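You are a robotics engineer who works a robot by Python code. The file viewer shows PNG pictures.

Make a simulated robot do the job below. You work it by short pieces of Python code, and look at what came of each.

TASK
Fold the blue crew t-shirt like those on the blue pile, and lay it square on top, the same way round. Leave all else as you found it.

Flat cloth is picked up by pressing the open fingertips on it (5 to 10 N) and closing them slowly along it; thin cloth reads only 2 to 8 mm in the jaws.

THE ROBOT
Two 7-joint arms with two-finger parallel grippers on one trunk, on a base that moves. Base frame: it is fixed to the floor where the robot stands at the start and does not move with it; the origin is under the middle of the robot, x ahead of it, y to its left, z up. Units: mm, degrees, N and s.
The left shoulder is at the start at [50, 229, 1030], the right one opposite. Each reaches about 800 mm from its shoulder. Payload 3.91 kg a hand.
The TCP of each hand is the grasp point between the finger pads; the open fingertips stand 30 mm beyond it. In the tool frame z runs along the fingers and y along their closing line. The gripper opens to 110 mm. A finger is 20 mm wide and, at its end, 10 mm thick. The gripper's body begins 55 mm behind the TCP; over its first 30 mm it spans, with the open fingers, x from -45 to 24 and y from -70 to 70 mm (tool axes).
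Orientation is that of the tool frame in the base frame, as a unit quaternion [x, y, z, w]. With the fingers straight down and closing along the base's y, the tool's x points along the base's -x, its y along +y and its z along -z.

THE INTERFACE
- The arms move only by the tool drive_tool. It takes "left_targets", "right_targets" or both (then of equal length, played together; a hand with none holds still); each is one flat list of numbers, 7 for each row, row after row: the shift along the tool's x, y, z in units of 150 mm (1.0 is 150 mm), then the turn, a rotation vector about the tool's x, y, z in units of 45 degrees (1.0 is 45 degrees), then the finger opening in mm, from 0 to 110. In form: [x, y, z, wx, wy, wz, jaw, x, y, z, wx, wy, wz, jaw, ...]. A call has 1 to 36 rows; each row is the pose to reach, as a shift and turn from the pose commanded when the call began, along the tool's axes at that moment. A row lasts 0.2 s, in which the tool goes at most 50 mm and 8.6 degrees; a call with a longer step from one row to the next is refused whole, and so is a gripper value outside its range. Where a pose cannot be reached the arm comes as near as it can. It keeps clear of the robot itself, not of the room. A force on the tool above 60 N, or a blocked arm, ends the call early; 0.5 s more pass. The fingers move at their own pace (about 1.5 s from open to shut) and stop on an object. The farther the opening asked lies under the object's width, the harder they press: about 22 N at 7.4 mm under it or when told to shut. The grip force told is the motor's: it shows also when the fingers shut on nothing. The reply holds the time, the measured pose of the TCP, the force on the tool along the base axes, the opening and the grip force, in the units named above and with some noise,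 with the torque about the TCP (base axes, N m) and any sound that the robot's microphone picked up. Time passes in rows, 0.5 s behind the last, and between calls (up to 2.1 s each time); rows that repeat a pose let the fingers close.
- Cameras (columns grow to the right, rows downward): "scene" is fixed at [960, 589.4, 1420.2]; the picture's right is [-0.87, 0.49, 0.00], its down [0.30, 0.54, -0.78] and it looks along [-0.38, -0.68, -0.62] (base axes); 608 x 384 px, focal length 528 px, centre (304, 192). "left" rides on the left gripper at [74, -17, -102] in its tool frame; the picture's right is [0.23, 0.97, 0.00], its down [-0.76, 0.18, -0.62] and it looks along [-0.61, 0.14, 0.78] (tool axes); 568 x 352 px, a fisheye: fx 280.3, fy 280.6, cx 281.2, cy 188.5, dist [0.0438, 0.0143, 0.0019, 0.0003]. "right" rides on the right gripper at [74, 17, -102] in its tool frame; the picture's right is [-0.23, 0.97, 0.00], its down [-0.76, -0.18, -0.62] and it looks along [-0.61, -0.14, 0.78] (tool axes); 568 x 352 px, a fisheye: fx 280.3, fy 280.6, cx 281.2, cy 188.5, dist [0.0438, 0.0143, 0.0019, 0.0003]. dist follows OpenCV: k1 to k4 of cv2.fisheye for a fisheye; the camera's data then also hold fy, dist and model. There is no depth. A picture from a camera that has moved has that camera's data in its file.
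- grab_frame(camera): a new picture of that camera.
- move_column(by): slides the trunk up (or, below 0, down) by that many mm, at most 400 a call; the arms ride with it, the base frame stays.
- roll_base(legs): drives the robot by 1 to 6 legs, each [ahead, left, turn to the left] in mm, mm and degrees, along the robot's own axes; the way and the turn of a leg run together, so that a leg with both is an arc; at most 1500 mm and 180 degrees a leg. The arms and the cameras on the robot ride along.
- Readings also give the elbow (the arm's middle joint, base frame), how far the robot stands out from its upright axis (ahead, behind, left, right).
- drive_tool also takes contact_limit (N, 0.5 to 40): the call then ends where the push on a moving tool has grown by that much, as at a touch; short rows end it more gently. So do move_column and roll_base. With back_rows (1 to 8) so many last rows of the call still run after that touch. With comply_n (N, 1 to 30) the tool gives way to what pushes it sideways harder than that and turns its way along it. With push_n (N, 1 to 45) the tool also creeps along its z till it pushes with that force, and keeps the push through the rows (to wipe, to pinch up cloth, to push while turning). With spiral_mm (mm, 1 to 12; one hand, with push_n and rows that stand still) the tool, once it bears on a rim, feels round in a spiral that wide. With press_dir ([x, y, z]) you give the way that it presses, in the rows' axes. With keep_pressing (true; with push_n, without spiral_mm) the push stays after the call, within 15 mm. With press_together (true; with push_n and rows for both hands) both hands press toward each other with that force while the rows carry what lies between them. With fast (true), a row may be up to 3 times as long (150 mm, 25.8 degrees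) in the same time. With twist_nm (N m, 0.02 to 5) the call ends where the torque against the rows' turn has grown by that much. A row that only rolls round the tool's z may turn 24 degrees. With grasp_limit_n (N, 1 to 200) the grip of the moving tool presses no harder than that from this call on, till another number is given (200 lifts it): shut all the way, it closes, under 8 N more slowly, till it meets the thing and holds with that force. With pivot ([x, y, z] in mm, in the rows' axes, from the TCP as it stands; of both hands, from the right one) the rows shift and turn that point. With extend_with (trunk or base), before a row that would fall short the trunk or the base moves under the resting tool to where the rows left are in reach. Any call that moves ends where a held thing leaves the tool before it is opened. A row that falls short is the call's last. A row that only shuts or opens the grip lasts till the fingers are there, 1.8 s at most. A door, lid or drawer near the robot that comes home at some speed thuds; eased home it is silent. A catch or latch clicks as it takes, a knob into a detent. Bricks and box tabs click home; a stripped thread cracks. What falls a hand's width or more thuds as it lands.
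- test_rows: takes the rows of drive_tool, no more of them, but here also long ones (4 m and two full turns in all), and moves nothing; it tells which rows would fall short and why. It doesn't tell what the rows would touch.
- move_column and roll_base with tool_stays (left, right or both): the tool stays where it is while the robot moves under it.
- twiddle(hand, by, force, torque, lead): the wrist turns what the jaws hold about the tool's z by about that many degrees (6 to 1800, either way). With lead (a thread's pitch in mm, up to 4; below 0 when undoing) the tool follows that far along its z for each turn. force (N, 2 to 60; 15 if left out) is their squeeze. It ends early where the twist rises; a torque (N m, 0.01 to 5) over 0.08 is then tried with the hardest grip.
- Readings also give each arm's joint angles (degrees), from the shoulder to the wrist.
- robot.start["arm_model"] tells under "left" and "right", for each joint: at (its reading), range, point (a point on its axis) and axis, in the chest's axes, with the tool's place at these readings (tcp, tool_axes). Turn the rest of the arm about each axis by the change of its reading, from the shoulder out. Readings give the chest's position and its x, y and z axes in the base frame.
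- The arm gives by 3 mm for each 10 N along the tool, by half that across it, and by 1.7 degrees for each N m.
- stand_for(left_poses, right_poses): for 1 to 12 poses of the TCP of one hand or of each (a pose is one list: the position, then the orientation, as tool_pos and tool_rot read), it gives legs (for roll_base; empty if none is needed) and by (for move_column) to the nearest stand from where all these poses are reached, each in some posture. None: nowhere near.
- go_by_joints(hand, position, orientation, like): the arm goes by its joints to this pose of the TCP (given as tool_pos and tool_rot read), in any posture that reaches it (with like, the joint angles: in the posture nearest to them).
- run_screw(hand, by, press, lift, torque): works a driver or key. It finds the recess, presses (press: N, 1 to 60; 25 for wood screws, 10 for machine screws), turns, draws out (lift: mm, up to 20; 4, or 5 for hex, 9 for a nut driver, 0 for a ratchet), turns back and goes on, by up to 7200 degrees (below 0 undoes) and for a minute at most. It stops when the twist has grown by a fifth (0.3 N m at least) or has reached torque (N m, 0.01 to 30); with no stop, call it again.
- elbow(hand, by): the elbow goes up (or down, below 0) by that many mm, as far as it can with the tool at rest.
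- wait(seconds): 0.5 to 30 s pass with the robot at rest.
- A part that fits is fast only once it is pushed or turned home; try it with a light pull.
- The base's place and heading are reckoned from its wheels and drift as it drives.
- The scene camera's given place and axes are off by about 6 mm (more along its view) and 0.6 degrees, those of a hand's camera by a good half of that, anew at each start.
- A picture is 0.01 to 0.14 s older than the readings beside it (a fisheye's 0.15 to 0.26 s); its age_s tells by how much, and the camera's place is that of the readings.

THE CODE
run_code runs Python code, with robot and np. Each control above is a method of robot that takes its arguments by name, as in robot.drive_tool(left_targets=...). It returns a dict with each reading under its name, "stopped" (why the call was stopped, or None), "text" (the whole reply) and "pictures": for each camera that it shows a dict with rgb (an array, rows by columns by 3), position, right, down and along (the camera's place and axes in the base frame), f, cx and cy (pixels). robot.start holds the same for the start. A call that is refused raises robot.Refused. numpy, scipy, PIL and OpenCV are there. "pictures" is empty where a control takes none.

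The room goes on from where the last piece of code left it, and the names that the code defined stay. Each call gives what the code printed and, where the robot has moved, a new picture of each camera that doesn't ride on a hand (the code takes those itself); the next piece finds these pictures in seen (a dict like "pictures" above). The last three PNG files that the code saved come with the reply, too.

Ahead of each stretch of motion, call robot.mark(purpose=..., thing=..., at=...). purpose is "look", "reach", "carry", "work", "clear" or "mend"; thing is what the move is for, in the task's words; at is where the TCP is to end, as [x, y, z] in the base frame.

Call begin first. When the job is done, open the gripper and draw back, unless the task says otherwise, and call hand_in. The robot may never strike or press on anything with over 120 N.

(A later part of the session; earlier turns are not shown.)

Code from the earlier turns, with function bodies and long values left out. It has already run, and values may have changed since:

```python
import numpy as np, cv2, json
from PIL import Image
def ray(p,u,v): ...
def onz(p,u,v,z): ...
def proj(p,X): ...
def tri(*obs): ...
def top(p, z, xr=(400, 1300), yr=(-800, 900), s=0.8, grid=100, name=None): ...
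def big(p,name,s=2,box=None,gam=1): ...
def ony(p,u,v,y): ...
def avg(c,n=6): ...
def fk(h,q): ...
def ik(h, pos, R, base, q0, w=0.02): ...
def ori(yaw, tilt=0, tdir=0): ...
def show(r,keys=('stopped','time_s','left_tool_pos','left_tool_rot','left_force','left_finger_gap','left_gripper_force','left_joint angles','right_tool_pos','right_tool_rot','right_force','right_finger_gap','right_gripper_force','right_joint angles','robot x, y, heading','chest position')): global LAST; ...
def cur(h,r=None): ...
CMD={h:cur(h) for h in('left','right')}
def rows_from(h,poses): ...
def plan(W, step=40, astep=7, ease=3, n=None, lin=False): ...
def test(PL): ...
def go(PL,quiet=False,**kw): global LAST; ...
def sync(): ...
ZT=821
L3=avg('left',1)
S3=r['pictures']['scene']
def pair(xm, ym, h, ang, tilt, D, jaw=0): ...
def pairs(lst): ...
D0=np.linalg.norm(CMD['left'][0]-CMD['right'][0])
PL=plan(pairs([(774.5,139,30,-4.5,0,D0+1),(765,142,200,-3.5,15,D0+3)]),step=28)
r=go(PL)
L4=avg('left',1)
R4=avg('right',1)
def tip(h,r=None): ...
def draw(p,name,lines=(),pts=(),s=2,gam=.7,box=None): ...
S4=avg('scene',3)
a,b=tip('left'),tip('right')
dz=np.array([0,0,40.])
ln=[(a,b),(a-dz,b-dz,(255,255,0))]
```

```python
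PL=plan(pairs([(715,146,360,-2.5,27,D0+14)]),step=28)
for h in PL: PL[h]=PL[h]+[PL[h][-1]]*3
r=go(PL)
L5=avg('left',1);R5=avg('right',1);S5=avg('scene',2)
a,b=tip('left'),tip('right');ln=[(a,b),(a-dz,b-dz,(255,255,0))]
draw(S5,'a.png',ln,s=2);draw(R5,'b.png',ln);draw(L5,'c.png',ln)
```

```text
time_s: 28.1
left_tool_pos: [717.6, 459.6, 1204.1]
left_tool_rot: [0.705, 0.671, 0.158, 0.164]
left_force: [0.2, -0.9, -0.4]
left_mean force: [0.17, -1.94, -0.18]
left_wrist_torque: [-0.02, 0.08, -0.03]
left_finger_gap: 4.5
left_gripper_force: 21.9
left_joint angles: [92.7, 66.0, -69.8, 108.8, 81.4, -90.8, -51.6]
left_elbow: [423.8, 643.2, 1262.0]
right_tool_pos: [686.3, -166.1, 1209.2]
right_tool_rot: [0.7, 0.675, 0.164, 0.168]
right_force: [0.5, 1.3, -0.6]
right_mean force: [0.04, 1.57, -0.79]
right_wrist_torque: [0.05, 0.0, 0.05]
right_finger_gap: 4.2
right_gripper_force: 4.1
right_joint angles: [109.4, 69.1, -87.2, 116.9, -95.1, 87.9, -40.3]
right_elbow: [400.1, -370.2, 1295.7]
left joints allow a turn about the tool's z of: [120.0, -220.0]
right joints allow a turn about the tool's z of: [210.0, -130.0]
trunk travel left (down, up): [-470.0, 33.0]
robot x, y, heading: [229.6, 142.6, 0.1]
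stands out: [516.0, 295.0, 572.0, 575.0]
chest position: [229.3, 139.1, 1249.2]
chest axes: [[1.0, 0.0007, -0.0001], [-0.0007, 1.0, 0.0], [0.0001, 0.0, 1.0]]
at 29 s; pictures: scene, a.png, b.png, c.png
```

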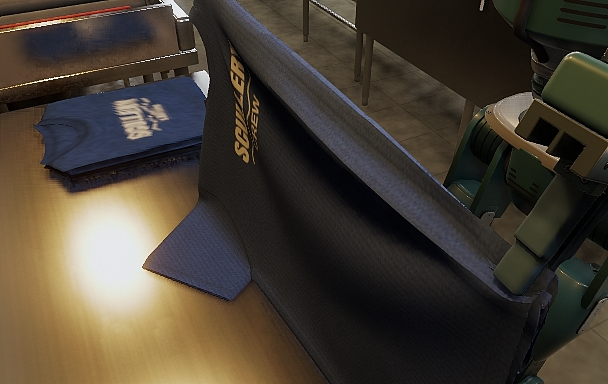

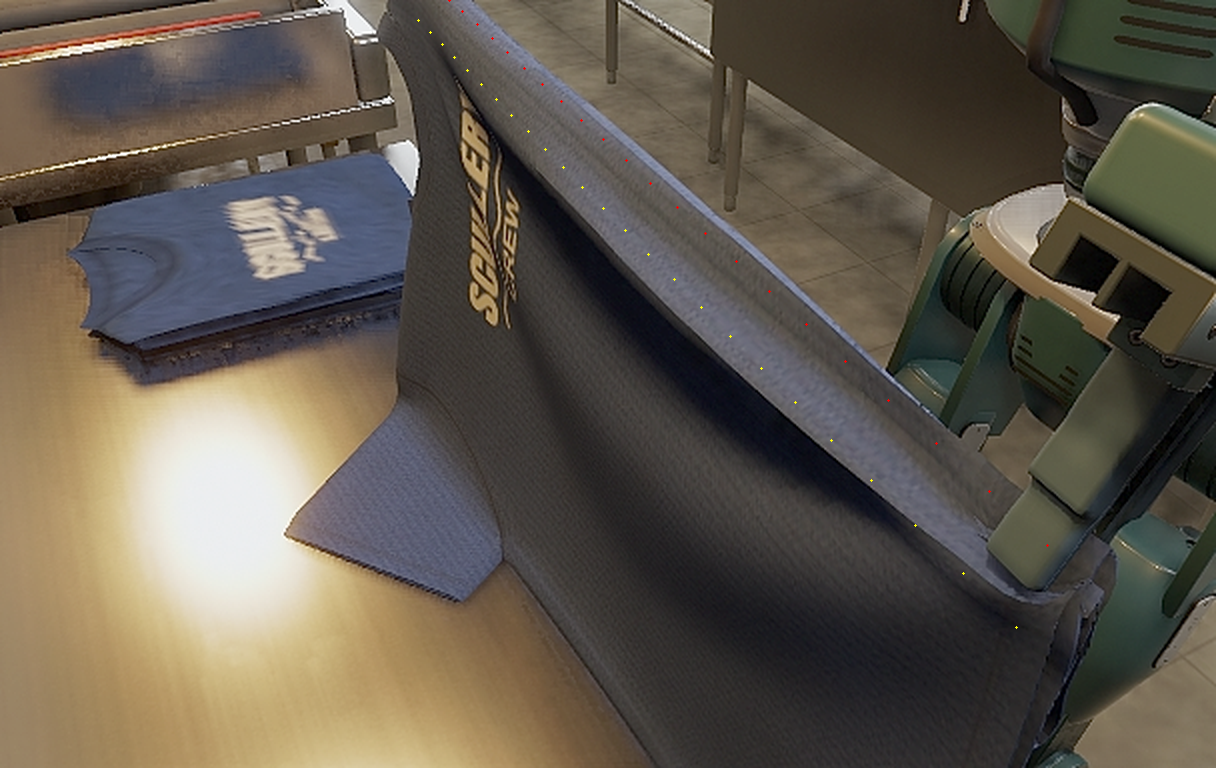

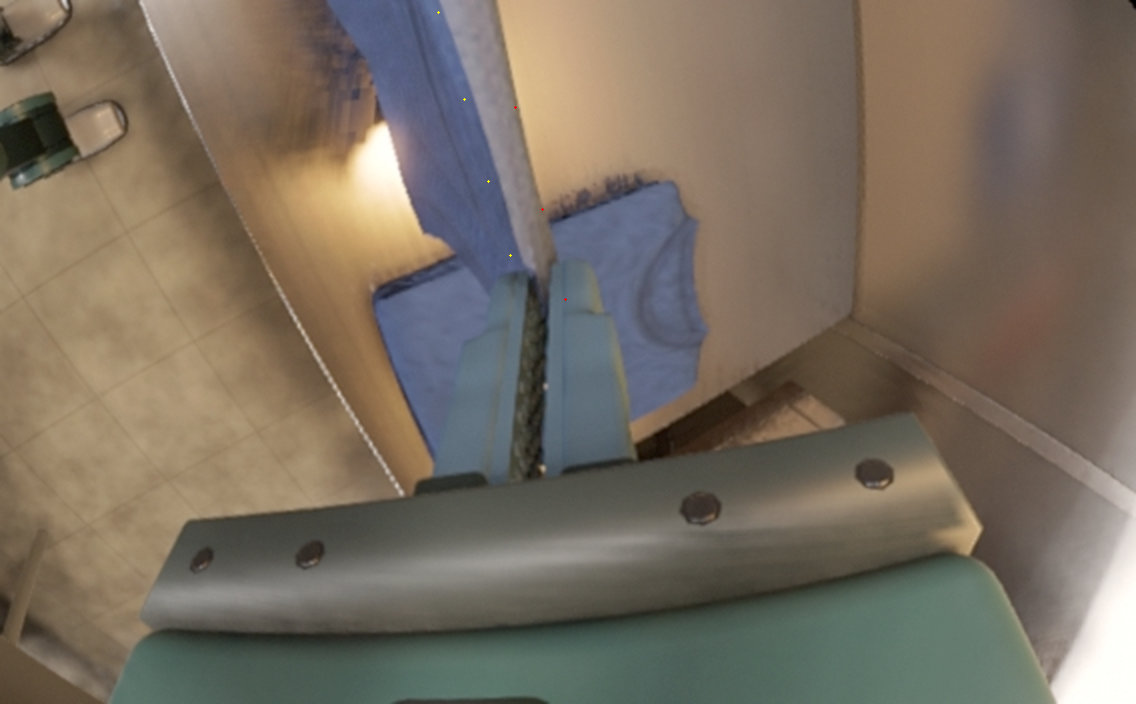

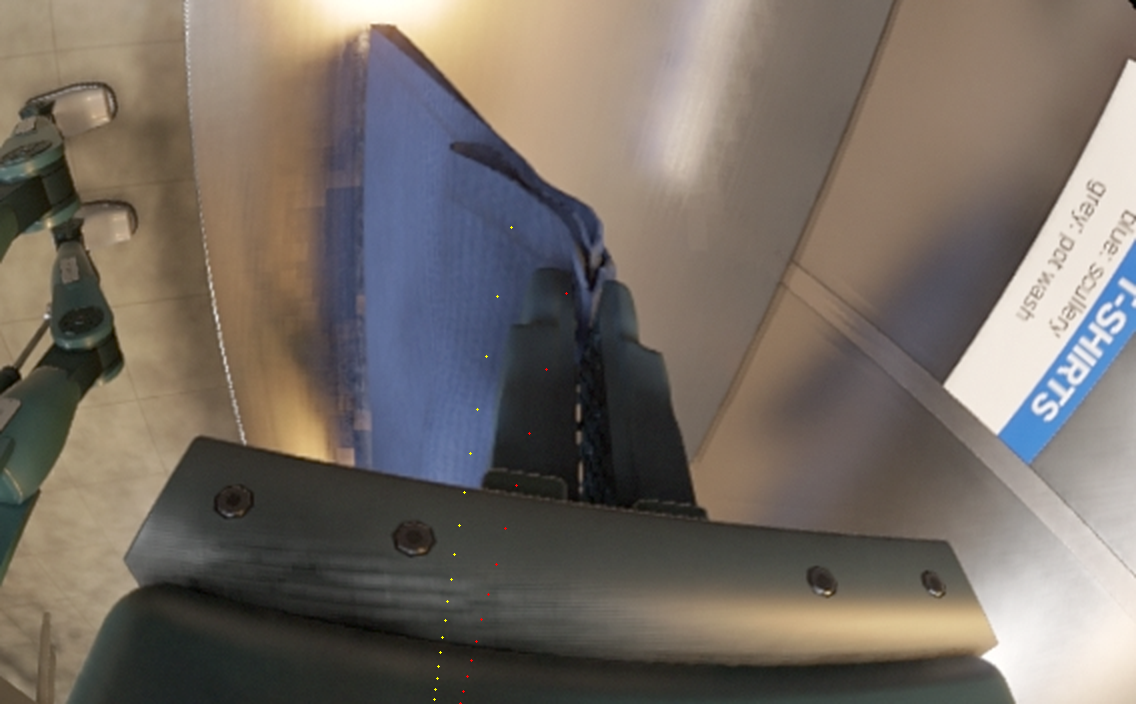

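```python
PL=plan(pairs([(655,150,505,-1.5,38,D0+21)]),step=28)
for h in PL: PL[h]=PL[h]+[PL[h][-1]]*3
test(PL)
r=go(PL)
L6=avg('left',1);R6=avg('right',1);S6=avg('scene',2)
a,b=tip('left'),tip('right');ln=[(a,b),(a*[1,1,0]+[0,0,ZT],b*[1,1,0]+[0,0,ZT],(255,255,0))]
draw(S6,'a.png',ln,s=2);draw(R6,'b.png',ln);draw(L6,'c.png',ln)
```

```text
13 rows; every row is in reach
time_s: 31.6
left_tool_pos: [649.7, 465.5, 1348.6]
left_tool_rot: [0.681, 0.658, 0.221, 0.232]
left_force: [0.0, -2.7, -0.7]
left_mean force: [-0.37, -2.49, -0.38]
left_wrist_torque: [-0.04, 0.07, -0.07]
left_finger_gap: 4.5
left_gripper_force: 22.3
left_joint angles: [108.5, 68.5, -59.5, 112.7, 89.6, -103.5, -49.2]
left_elbow: [397.4, 653.3, 1301.4]
right_tool_pos: [625.9, -163.9, 1352.0]
right_tool_rot: [0.674, 0.662, 0.231, 0.234]
right_force: [0.3, 2.3, -0.4]
right_mean force: [-0.25, 2.32, -0.8]
right_wrist_torque: [0.08, 0.02, 0.03]
right_finger_gap: 4.2
right_gripper_force: 3.8
right_joint angles: [126.2, 69.7, -76.7, 118.3, -85.5, 100.6, -40.3]
right_elbow: [375.3, -373.5, 1327.6]
left joints allow a turn about the tool's z of: [120.0, -220.0]
right joints allow a turn about the tool's z of: [210.0, -130.0]
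trunk travel left (down, up): [-470.0, 33.0]
robot x, y, heading: [229.6, 142.6, 0.1]
stands out: [450.0, 295.0, 580.0, 578.0]
chest position: [228.5, 139.8, 1250.4]
chest axes: [[1.0, 0.0008, -0.0001], [-0.0008, 1.0, 0.0], [0.0001, 0.0, 1.0]]
at 32 s; pictures: scene, a.png, b.png, c.png
```

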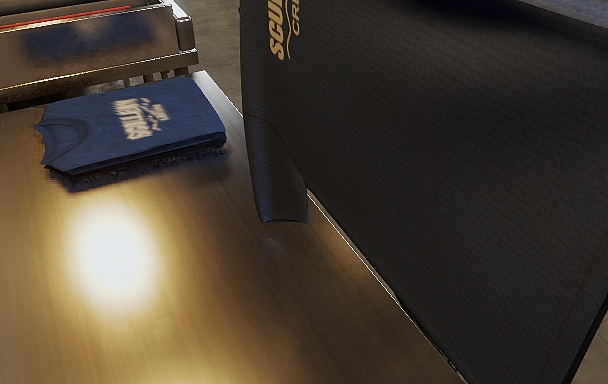

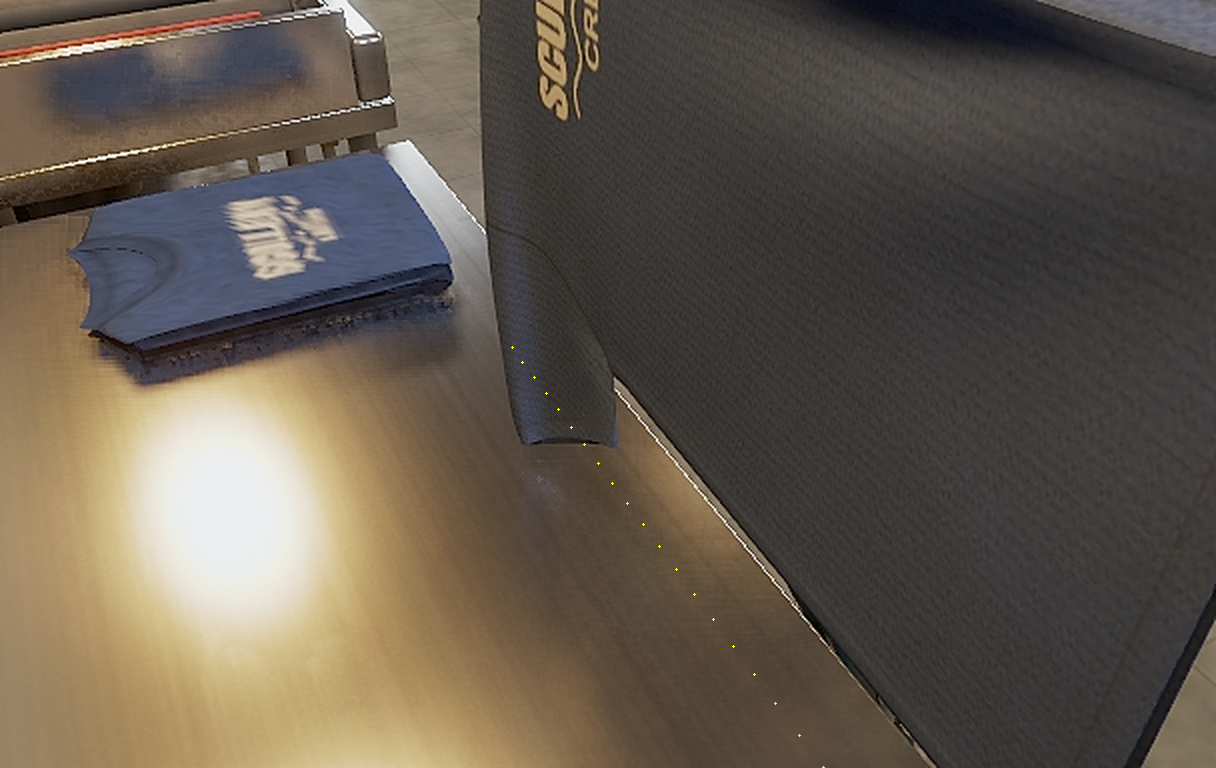

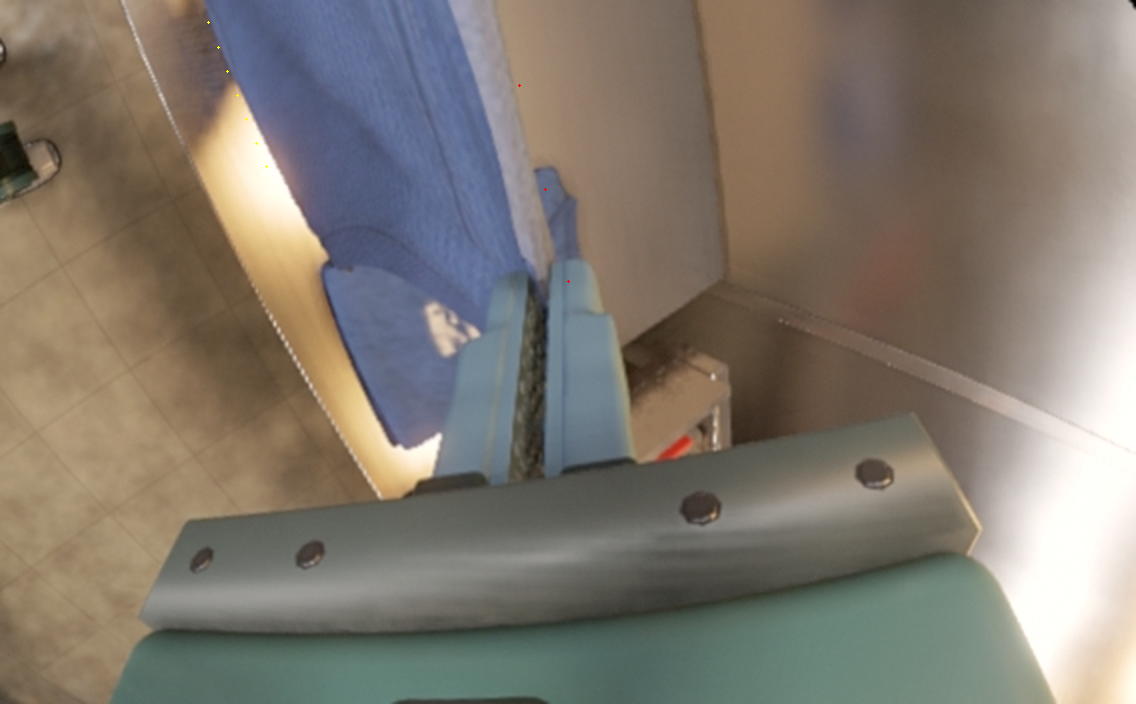

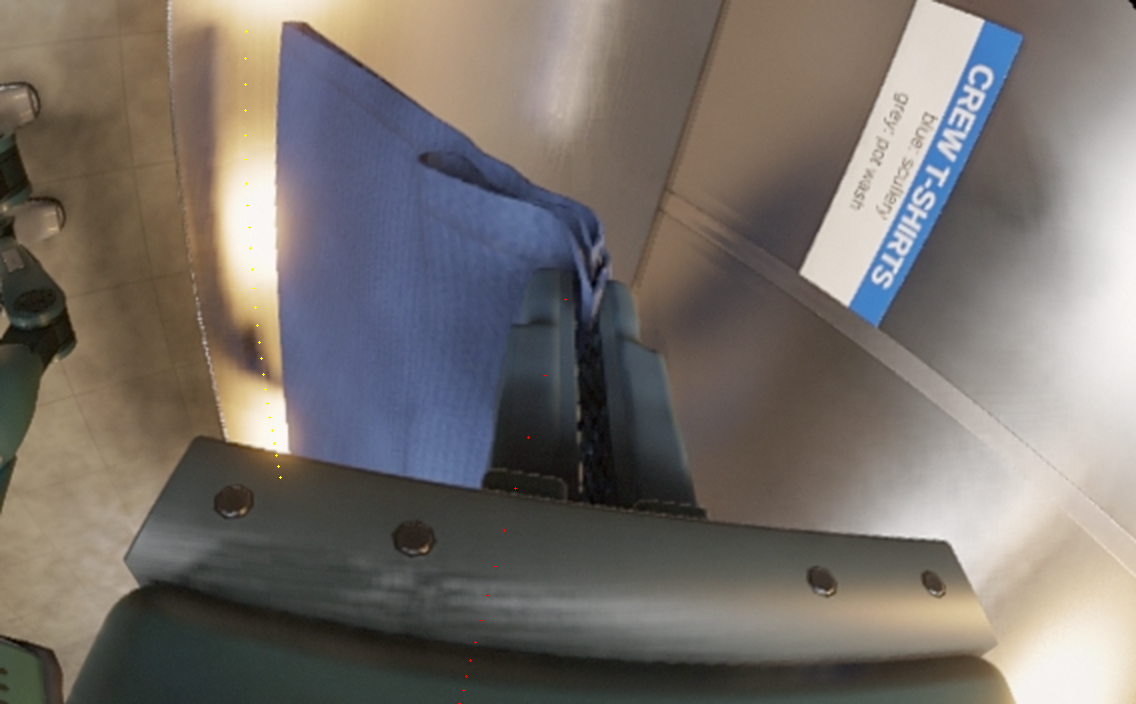

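```python
def plane(p,a,b):
    o,d1=ray(p,*a);_,d2=ray(p,*b);n=np.cross(d1,d2);return o,n/np.linalg.norm(n)
def hit(p,u,v,pl):
    o,d=ray(p,u,v);return o+d*((pl[0]-o)@pl[1])/(d@pl[1])
pl=plane(S6,(613/2,378/2),(935/2,767/2))
for uv in[(283,21),(277,150),(277,300),(288,450)]: print(hit(L6,uv[0]/2,uv[1]/2,pl).round(1))
def onx(p,u,v,x):
    o,d=ray(p,u,v); return o+d*(x-o[0])/d[0]
for x in(650,665,680): print(x,'tip',onx(S6,524/2,443/2,x).round(),'cuff',onx(S6,615/2,446/2,x).round(),'armpit',onx(S6,613/2,378/2,x).round(),'edge',onx(S6,935/2,767/2,x).round(),'hemL',onx(L6,288/2,21/2,x).round(),'flap',onx(L6,420/2,157/2,x).round())
print(tip('left'),tip('right'))
# pile from the right camera
a=top(R4,850,xr=(600,1040),yr=(-640,-250),s=1.1,grid=50);b=top(R5,850,xr=(600,1040),yr=(-640,-250),s=1.1,grid=50);c=top(S6,850,xr=(600,1040),yr=(-640,-250),s=1.1,grid=50)
Image.fromarray(np.hstack([a,b,c])).save('a.png')
print('pile collar tips',tri((R5,698/2,220/2),(S6,20+108/5-.5,60+517/5-.5),(R4,857/2,294/2)),tri((R5,707/2,330/2),(S6,20+73/5-.5,60+337/5-.5)))
print('pile corner',tri((R5,375/2,300/2),(S6,20+1020/5-.5,60+358/5-.5)))
```

```text
[678.2 486.6 944.5]
[673.1 380.3 943.1]
[663.8 228.1 937.6]
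[650.5   8.2 930.1]
650 tip [ 650. -135.  722.] cuff [650.  47. 861.] armpit [650.  43. 927.] edge [650. 398. 902.] hemL [ 650.  504. 1090.] flap [ 650.  485. 1269.]
665 tip [ 665. -100.  756.] cuff [665.  73. 888.] armpit [665.  70. 951.] edge [665. 407. 927.] hemL [ 665.  496. 1022.] flap [ 665.  473. 1238.]
680 tip [680. -65. 790.] cuff [680.  99. 915.] armpit [680.  96. 975.] edge [680. 417. 952.] hemL [680. 488. 954.] flap [ 680.  462. 1207.]
[ 667.90052232  464.74509951 1324.76365983] [ 644.52425635 -164.18745689 1328.4828904 ]
pile collar tips (array([ 993.8, -367.3,  837.3]), [1.9, 3.7, 3.3]) (array([ 988.1, -517.1,  836.2]), [2.5, 2.5])
pile corner (array([ 652.4, -285.5,  851.1]), [4.3, 4.3])
at 32 s; pictures: a.png
```

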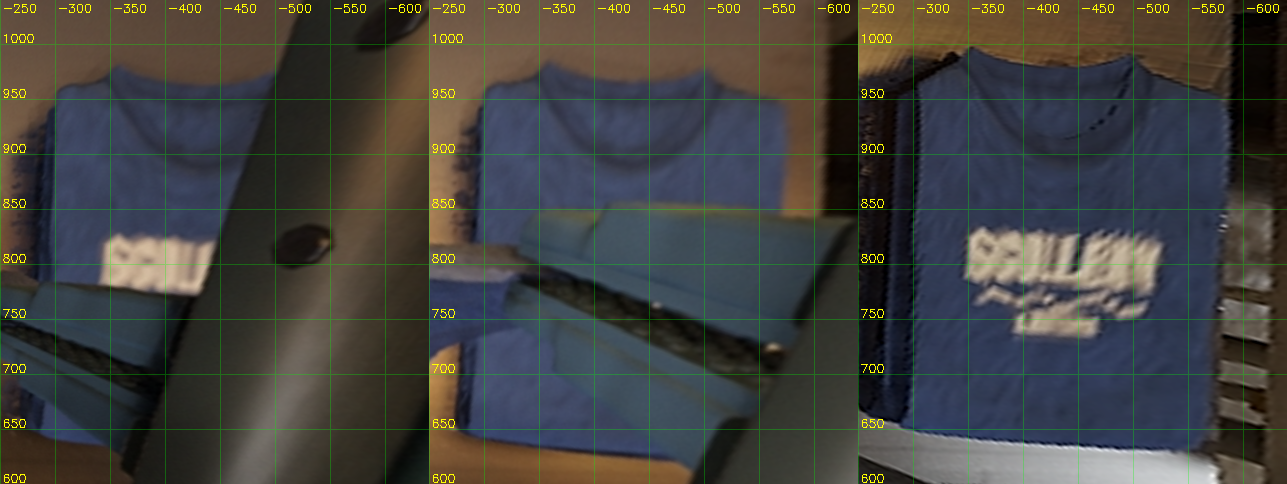

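```python
import time
def sim(L,path,c=15,mu=0.4,ds=8.,v=120.):
    n=int(round(L/ds));ds=L/n;g=9810.;B=g*c**3
    path=np.array(path,float);T=np.r_[0,np.cumsum(np.linalg.norm(np.diff(path,axis=0),axis=1))/v]
    X=np.stack([np.full(n+1,path[0,0]),path[0,1]-ds*np.arange(n+1)],1);V=np.zeros_like(X)
    ks=g*L/0.01/ds**2;kb=B/ds**4;dt=0.7/np.sqrt(4*ks+16*kb)*1.4;snap=[];k=1
    for t in np.arange(0,T[-1]+.4,dt):
        e=np.diff(X,axis=0);l=np.linalg.norm(e,axis=1,keepdims=True);f=ks*(l-ds)*e/l
        A=np.zeros_like(X);A[:-1]+=f;A[1:]-=f;A[:,1]-=g
        d2=kb*(X[:-2]-2*X[1:-1]+X[2:]);A[:-2]-=d2;A[1:-1]+=2*d2;A[2:]-=d2
        V+=dt*(A-6*V)
        pen=(X[:,1]+dt*V[:,1]<0);dv=np.where(pen,-X[:,1]/dt-V[:,1],0);V[:,1]+=dv
        V[:,0]-=np.sign(V[:,0])*np.minimum(abs(V[:,0]),mu*dv)
        X+=dt*V;X[0]=[np.interp(t,T,path[:,0]),np.interp(t,T,path[:,1])];V[0]=0
    i=np.argmax(X[:,0]);return X,(n-i)*ds,X[i,0],X[-1,0]
t0=time.time()
for c in(10,18):
  for L in(384,):
    for hr in(275,260):
      X,fl,xf,xe=sim(L,[(770,400),(930,hr),(930-hr+10,12)],c=c)
      print(c,L,hr,'flap',round(fl),'fold x',round(xf),'edge x',round(xe),'width from tips',round(xf-X[0,0]),round(time.time()-t0))
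```

```text
10 384 275 flap 168 fold x 879 edge x 743 width from tips 214 2
10 384 260 flap 176 fold x 886 edge x 742 width from tips 206 3
18 384 275 flap 144 fold x 903 edge x 759 width from tips 238 4
18 384 260 flap 160 fold x 902 edge x 742 width from tips 222 5
at 32 s; pictures: none, as the robot has not moved
```

```python
def sim(L,path,c=15,mu=0.4,ds=6.,v=100.,damp=1.5):
    n=int(round(L/ds));ds=L/n;g=9810.;B=g*c**3
    path=np.array(path,float);T=np.r_[0,np.cumsum(np.linalg.norm(np.diff(path,axis=0),axis=1))/v]
    X=np.stack([np.full(n+1,path[0,0]),path[0,1]-ds*np.arange(n+1)],1);V=np.zeros_like(X);V[:,0]=(path[1,0]-path[0,0])/T[1]
    ks=g*L/0.01/ds**2;kb=B/ds**4;dt=0.8/np.sqrt(4*ks+16*kb);snap=[];tn=0
    for t in np.arange(0,T[-1]+.4,dt):
        e=np.diff(X,axis=0);l=np.linalg.norm(e,axis=1,keepdims=True);f=ks*(l-ds)*e/l
        A=np.zeros_like(X);A[:-1]+=f;A[1:]-=f;A[:,1]-=g
        Y=X+0.0004*V
        d2=kb*(Y[:-2]-2*Y[1:-1]+Y[2:]);A[:-2]-=d2;A[1:-1]+=2*d2;A[2:]-=d2
        V+=dt*(A-damp*V)
        pen=(X[:,1]+dt*V[:,1]<0);dv=np.where(pen,-X[:,1]/dt-V[:,1],0);V[:,1]+=dv
        V[:,0]-=np.sign(V[:,0])*np.minimum(abs(V[:,0]),mu*dv)
        X+=dt*V;p=np.array([np.interp(t,T,path[:,0]),np.interp(t,T,path[:,1])]);V[0]=(p-X[0])/dt*0;X[0]=p
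        if t>=tn: snap.append(X.copy());tn+=.4
    i=np.argmax(X[:,0]);return snap+[X],(n-i)*ds,X[i,0],X[-1,0]
ims=[]
paths={'A':[(790,400),(930,275),(665,12)],'B':[(790,400),(930,290),(880,280),(665,12)],'C':[(790,400),(930,280),(840,255),(760,195),(700,115),(665,12)]}
for c in(10,18):
  row=[]
  for k,pa in paths.items():
    sn,fl,xf,xe=sim(384,pa,c=c)
    print(c,k,'flap',round(fl),'fold x',round(xf),'edge x',round(xe))
    im=np.full((420,400,3),255,np.uint8)
    for j,X in enumerate(sn): cv2.polylines(im,[np.c_[X[:,0]-620,410-X[:,1]].round().astype(np.int32)],False,(j*15%255,0,255-j*15%255),1)
    row.append(im)
  ims.append(np.hstack(row))
Image.fromarray(np.vstack(ims)).save('a.png')
```

```text
10 A flap 132 fold x 915 edge x 783
10 B flap 114 fold x 919 edge x 805
10 C flap 96 fold x 902 edge x 806
18 A flap 120 fold x 919 edge x 802
18 B flap 102 fold x 907 edge x 807
18 C flap 84 fold x 886 edge x 805
at 32 s; pictures: a.png
```

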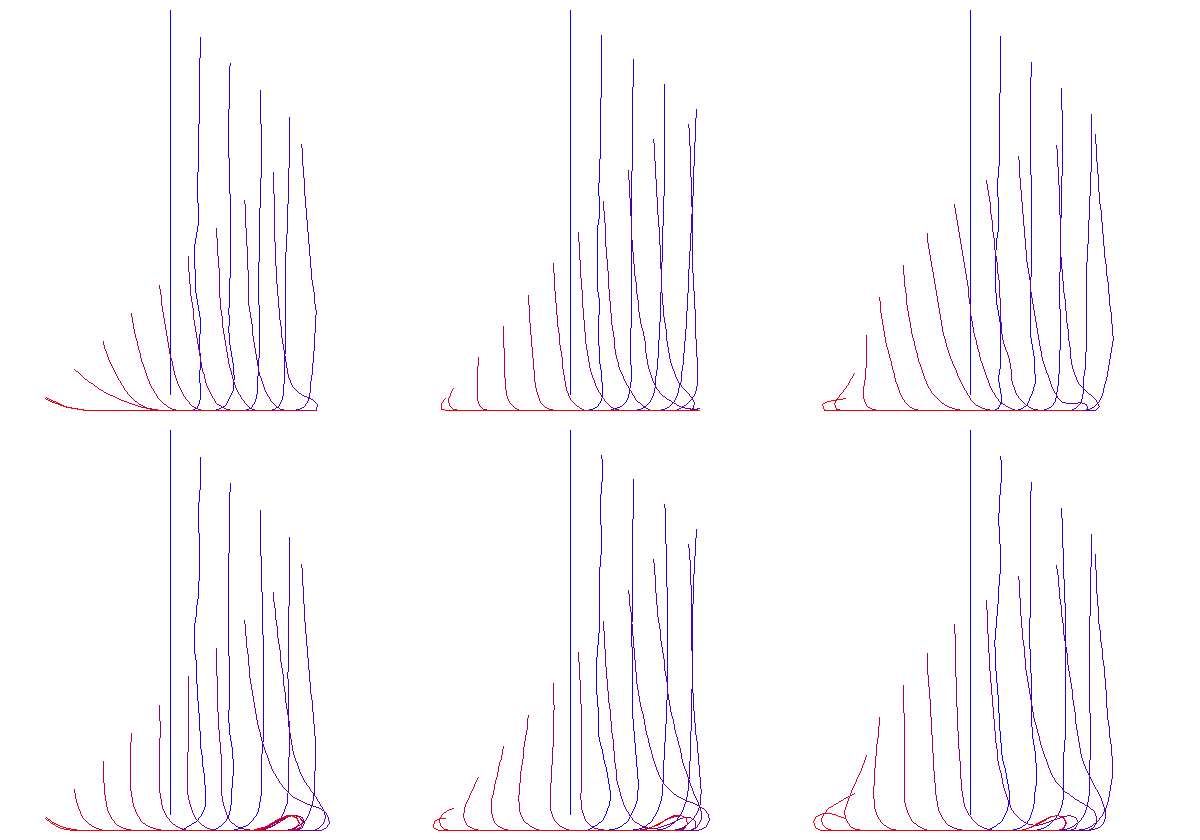

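```python
D1=D0+21
PL=plan(pairs([(950,152,290,-1.5,38,D1)]),step=22)
test(PL)
robot.mark(purpose='work',thing='blue crew t-shirt',at=[940,467,1135])
r=go(PL)
L7=avg('left',1);R7=avg('right',1);S7=avg('scene',2)
a,b=tip('left'),tip('right');ln=[(a*[1,1,0]+[0,0,ZT],b*[1,1,0]+[0,0,ZT],(255,255,0))]
draw(S7,'a.png',ln,s=2);draw(R7,'b.png',ln);draw(L7,'c.png',ln)
```

```text
21 rows; every row is in reach
time_s: 36.8
left_tool_pos: [942.3, 468.9, 1130.0]
left_tool_rot: [0.682, 0.658, 0.222, 0.231]
left_force: [-0.4, -1.4, -0.3]
left_wrist_torque: [-0.07, 0.06, -0.05]
left_finger_gap: 4.5
left_gripper_force: 22.3
left_joint angles: [84.8, 36.8, -71.8, 55.2, 68.1, -63.7, -74.0]
left_elbow: [539.7, 539.1, 1232.5]
right_tool_pos: [923.0, -160.7, 1137.4]
right_tool_rot: [0.674, 0.662, 0.23, 0.233]
right_force: [0.1, 2.6, -0.3]
right_wrist_torque: [0.07, 0.03, 0.04]
right_finger_gap: 4.2
right_gripper_force: 4.4
right_joint angles: [94.0, 40.1, -90.2, 66.3, -107.1, 59.7, -58.2]
right_elbow: [529.7, -276.1, 1269.4]
left joints allow a turn about the tool's z of: [100.0, -250.0]
right joints allow a turn about the tool's z of: [240.0, -110.0]
trunk travel left (down, up): [-470.0, 33.0]
robot x, y, heading: [229.6, 142.6, 0.1]
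stands out: [743.0, 295.0, 465.0, 473.0]
chest position: [228.6, 139.8, 1250.7]
chest axes: [[1.0, 0.0008, -0.0002], [-0.0008, 1.0, 0.0], [0.0002, 0.0, 1.0]]
at 37 s; pictures: scene, a.png, b.png, c.png
```

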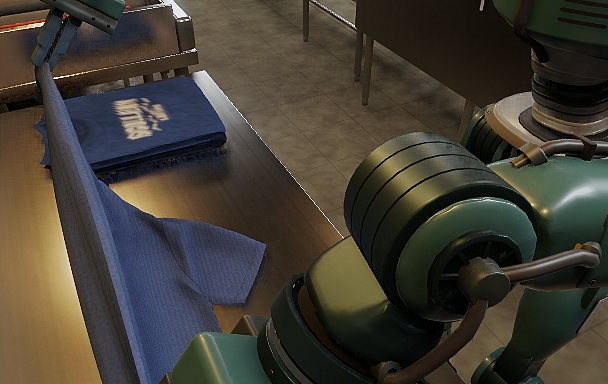

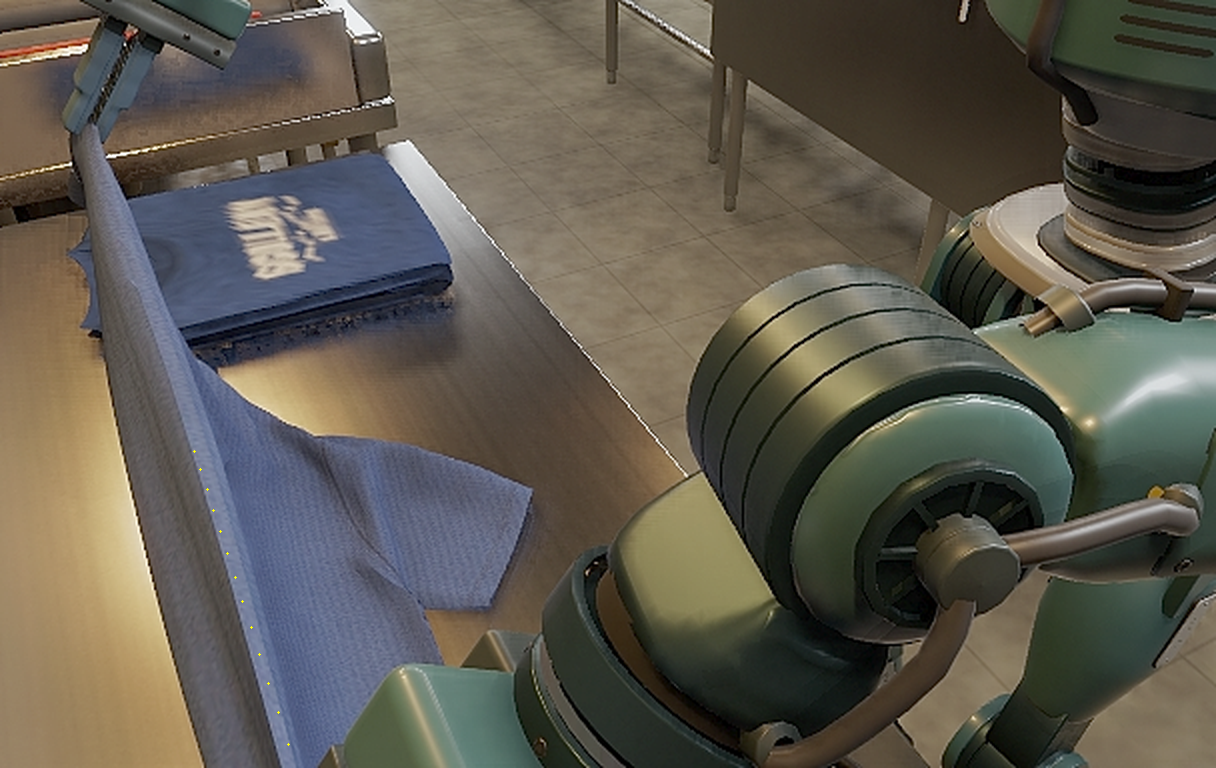

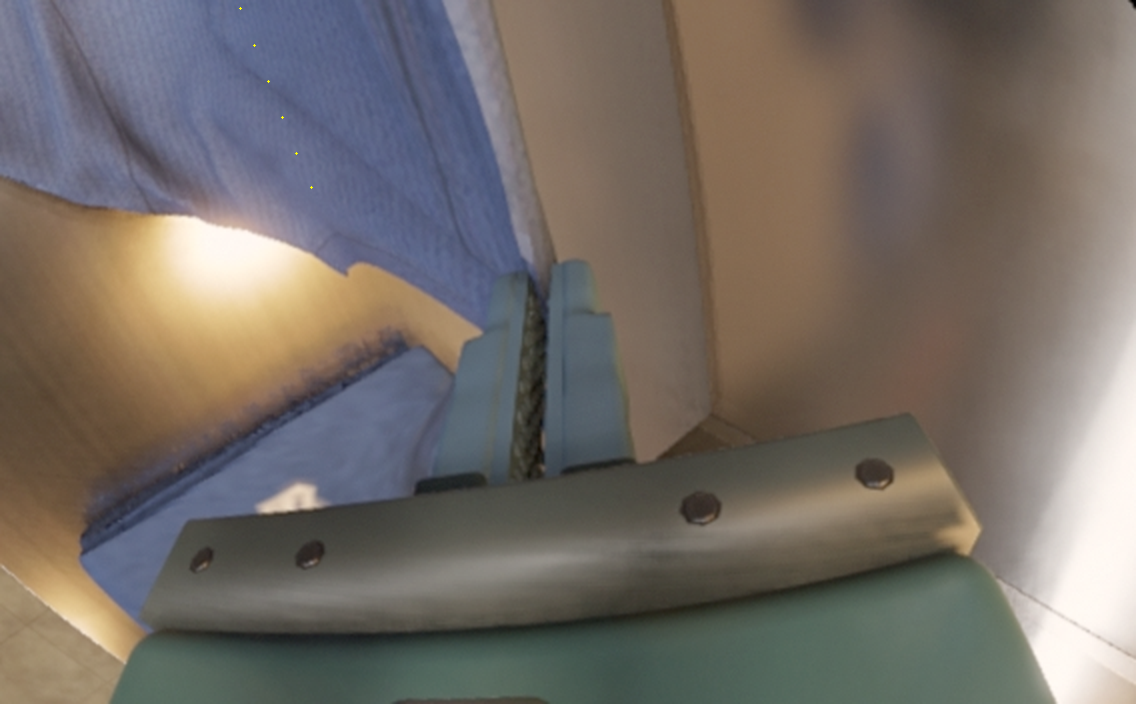

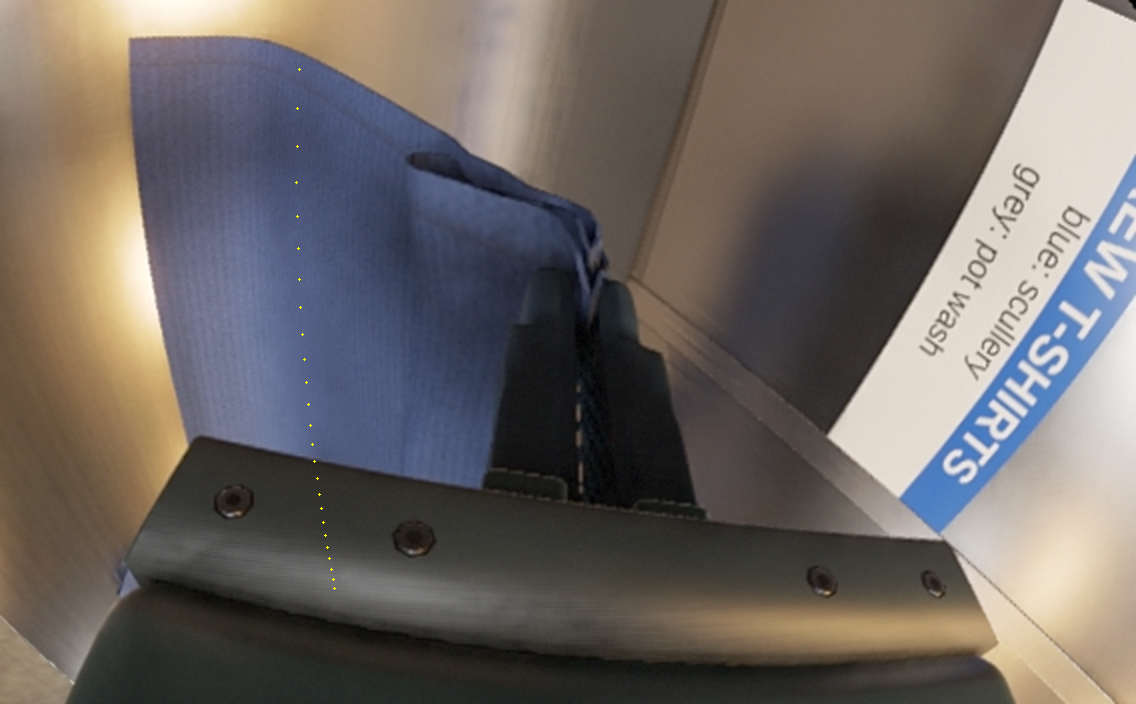

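```python
for uv in[(130,38),(135,180),(155,320),(187,435),(255,38)]: print(onz(L7,uv[0]/2,uv[1]/2,ZT+2).round(1))
for uv in[(532,489),(492,607),(425,611),(441,662),(315,434)]: print('S',onz(S7,uv[0]/2,uv[1]/2,ZT+2).round(1))
print(tip('left'),tip('right'))
a=top(L7,ZT+2,xr=(600,1100),yr=(-300,560),s=1.2,grid=50);b=top(S7,ZT+2,xr=(600,1100),yr=(-300,560),s=1.2,grid=50)
Image.fromarray(np.vstack([a,b])).save('a.png')
big(S7,'b.png',6,(80,180,290,350),.7)
```

```text
[859.3 495.8 823. ]
[851.4 410.  823. ]
[844.  305.5 823. ]
[840.7 188.1 823. ]
[932.5 489.5 823. ]
S [713.4  22.9 823. ]
S [791.6 117.9 823. ]
S [835.   97.8 823. ]
S [841.7 144.5 823. ]
S [ 846.3 -128.8  823. ]
[ 960.49078615  468.21254391 1106.15418898] [ 941.56136136 -160.98700352 1113.83321206]
at 37 s; pictures: a.png, b.png
```

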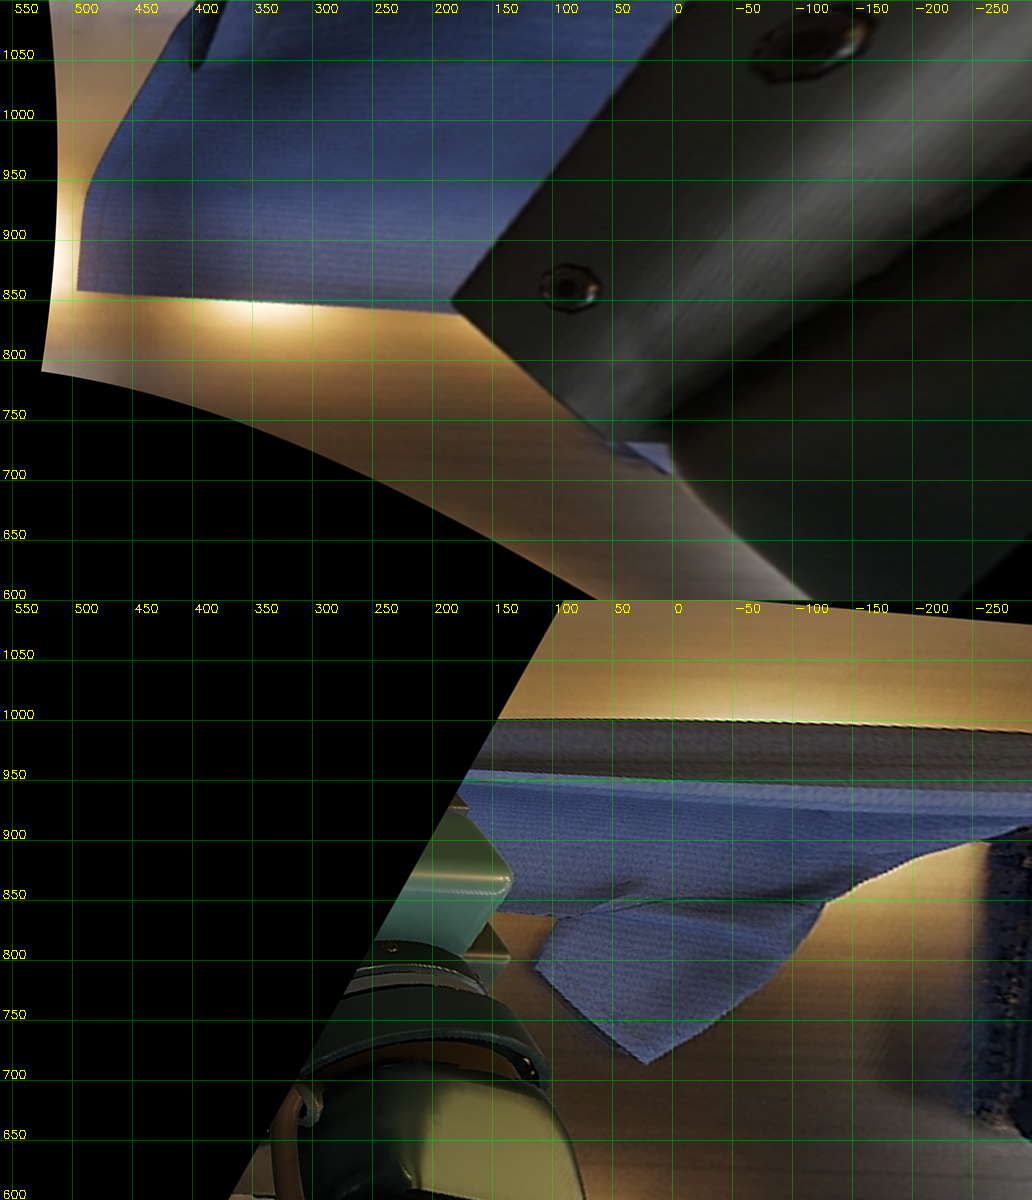

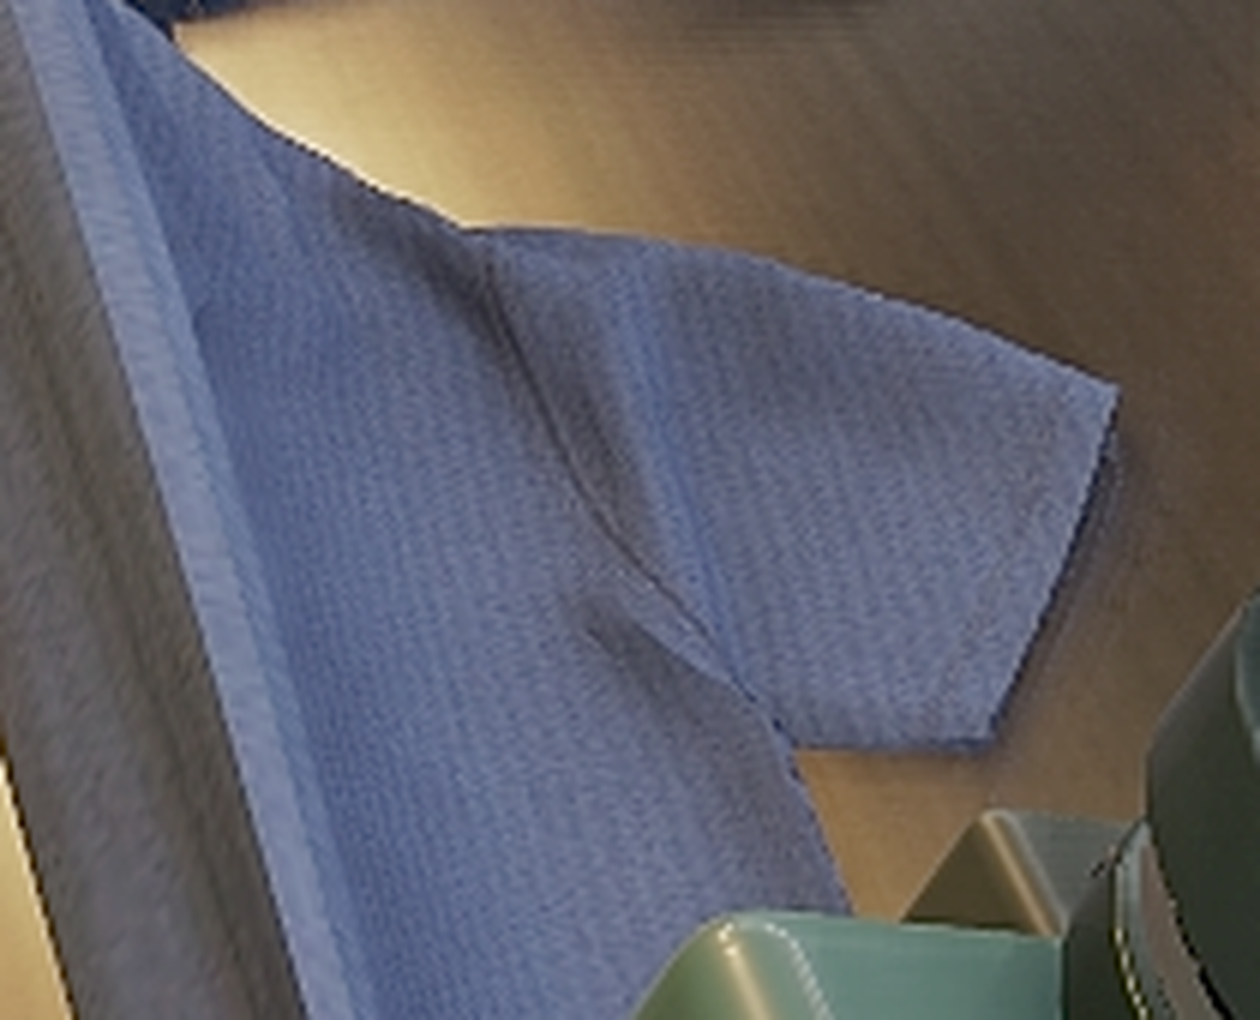

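```python
PL=plan(pairs([(905,152,278,-2,38,D1),(850,152,220,-2.2,38,D1),(785,152,148,-2.5,38,D1)]),step=18,ease=2)
robot.mark(purpose='work',thing='blue crew t-shirt',at=[680,467,860])
r=go(PL)
L8=avg('left',1);R8=avg('right',1);S8=avg('scene',2)
draw(S8,'a.png',s=2);draw(R8,'b.png');draw(L8,'c.png')
```

```text
time_s: 41.1
left_tool_pos: [782.3, 468.8, 989.5]
left_tool_rot: [0.684, 0.655, 0.222, 0.233]
left_force: [-0.6, -2.0, 0.3]
left_wrist_torque: [-0.03, 0.04, -0.02]
left_finger_gap: 4.5
left_gripper_force: 21.6
left_joint angles: [64.6, 63.9, -77.8, 101.4, 51.4, -52.4, -44.9]
left_elbow: [419.2, 637.5, 1187.5]
right_tool_pos: [755.0, -162.0, 993.0]
right_tool_rot: [0.681, 0.655, 0.227, 0.236]
right_force: [0.4, 1.9, -0.3]
right_wrist_torque: [0.09, -0.02, 0.05]
right_finger_gap: 4.4
right_gripper_force: 3.6
right_joint angles: [81.8, 64.1, -100.3, 110.7, -135.9, 54.2, -23.3]
right_elbow: [427.2, -362.1, 1226.3]
left joints allow a turn about the tool's z of: [140.0, -300.0]
right joints allow a turn about the tool's z of: [210.0, -170.0]
trunk travel left (down, up): [-470.0, 33.0]
robot x, y, heading: [229.6, 142.6, 0.1]
stands out: [583.0, 295.0, 564.0, 565.0]
chest position: [228.7, 139.9, 1250.5]
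chest axes: [[1.0, 0.0007, -0.0002], [-0.0007, 1.0, -0.0001], [0.0002, 0.0001, 1.0]]
at 42 s; pictures: scene, a.png, b.png, c.png
```

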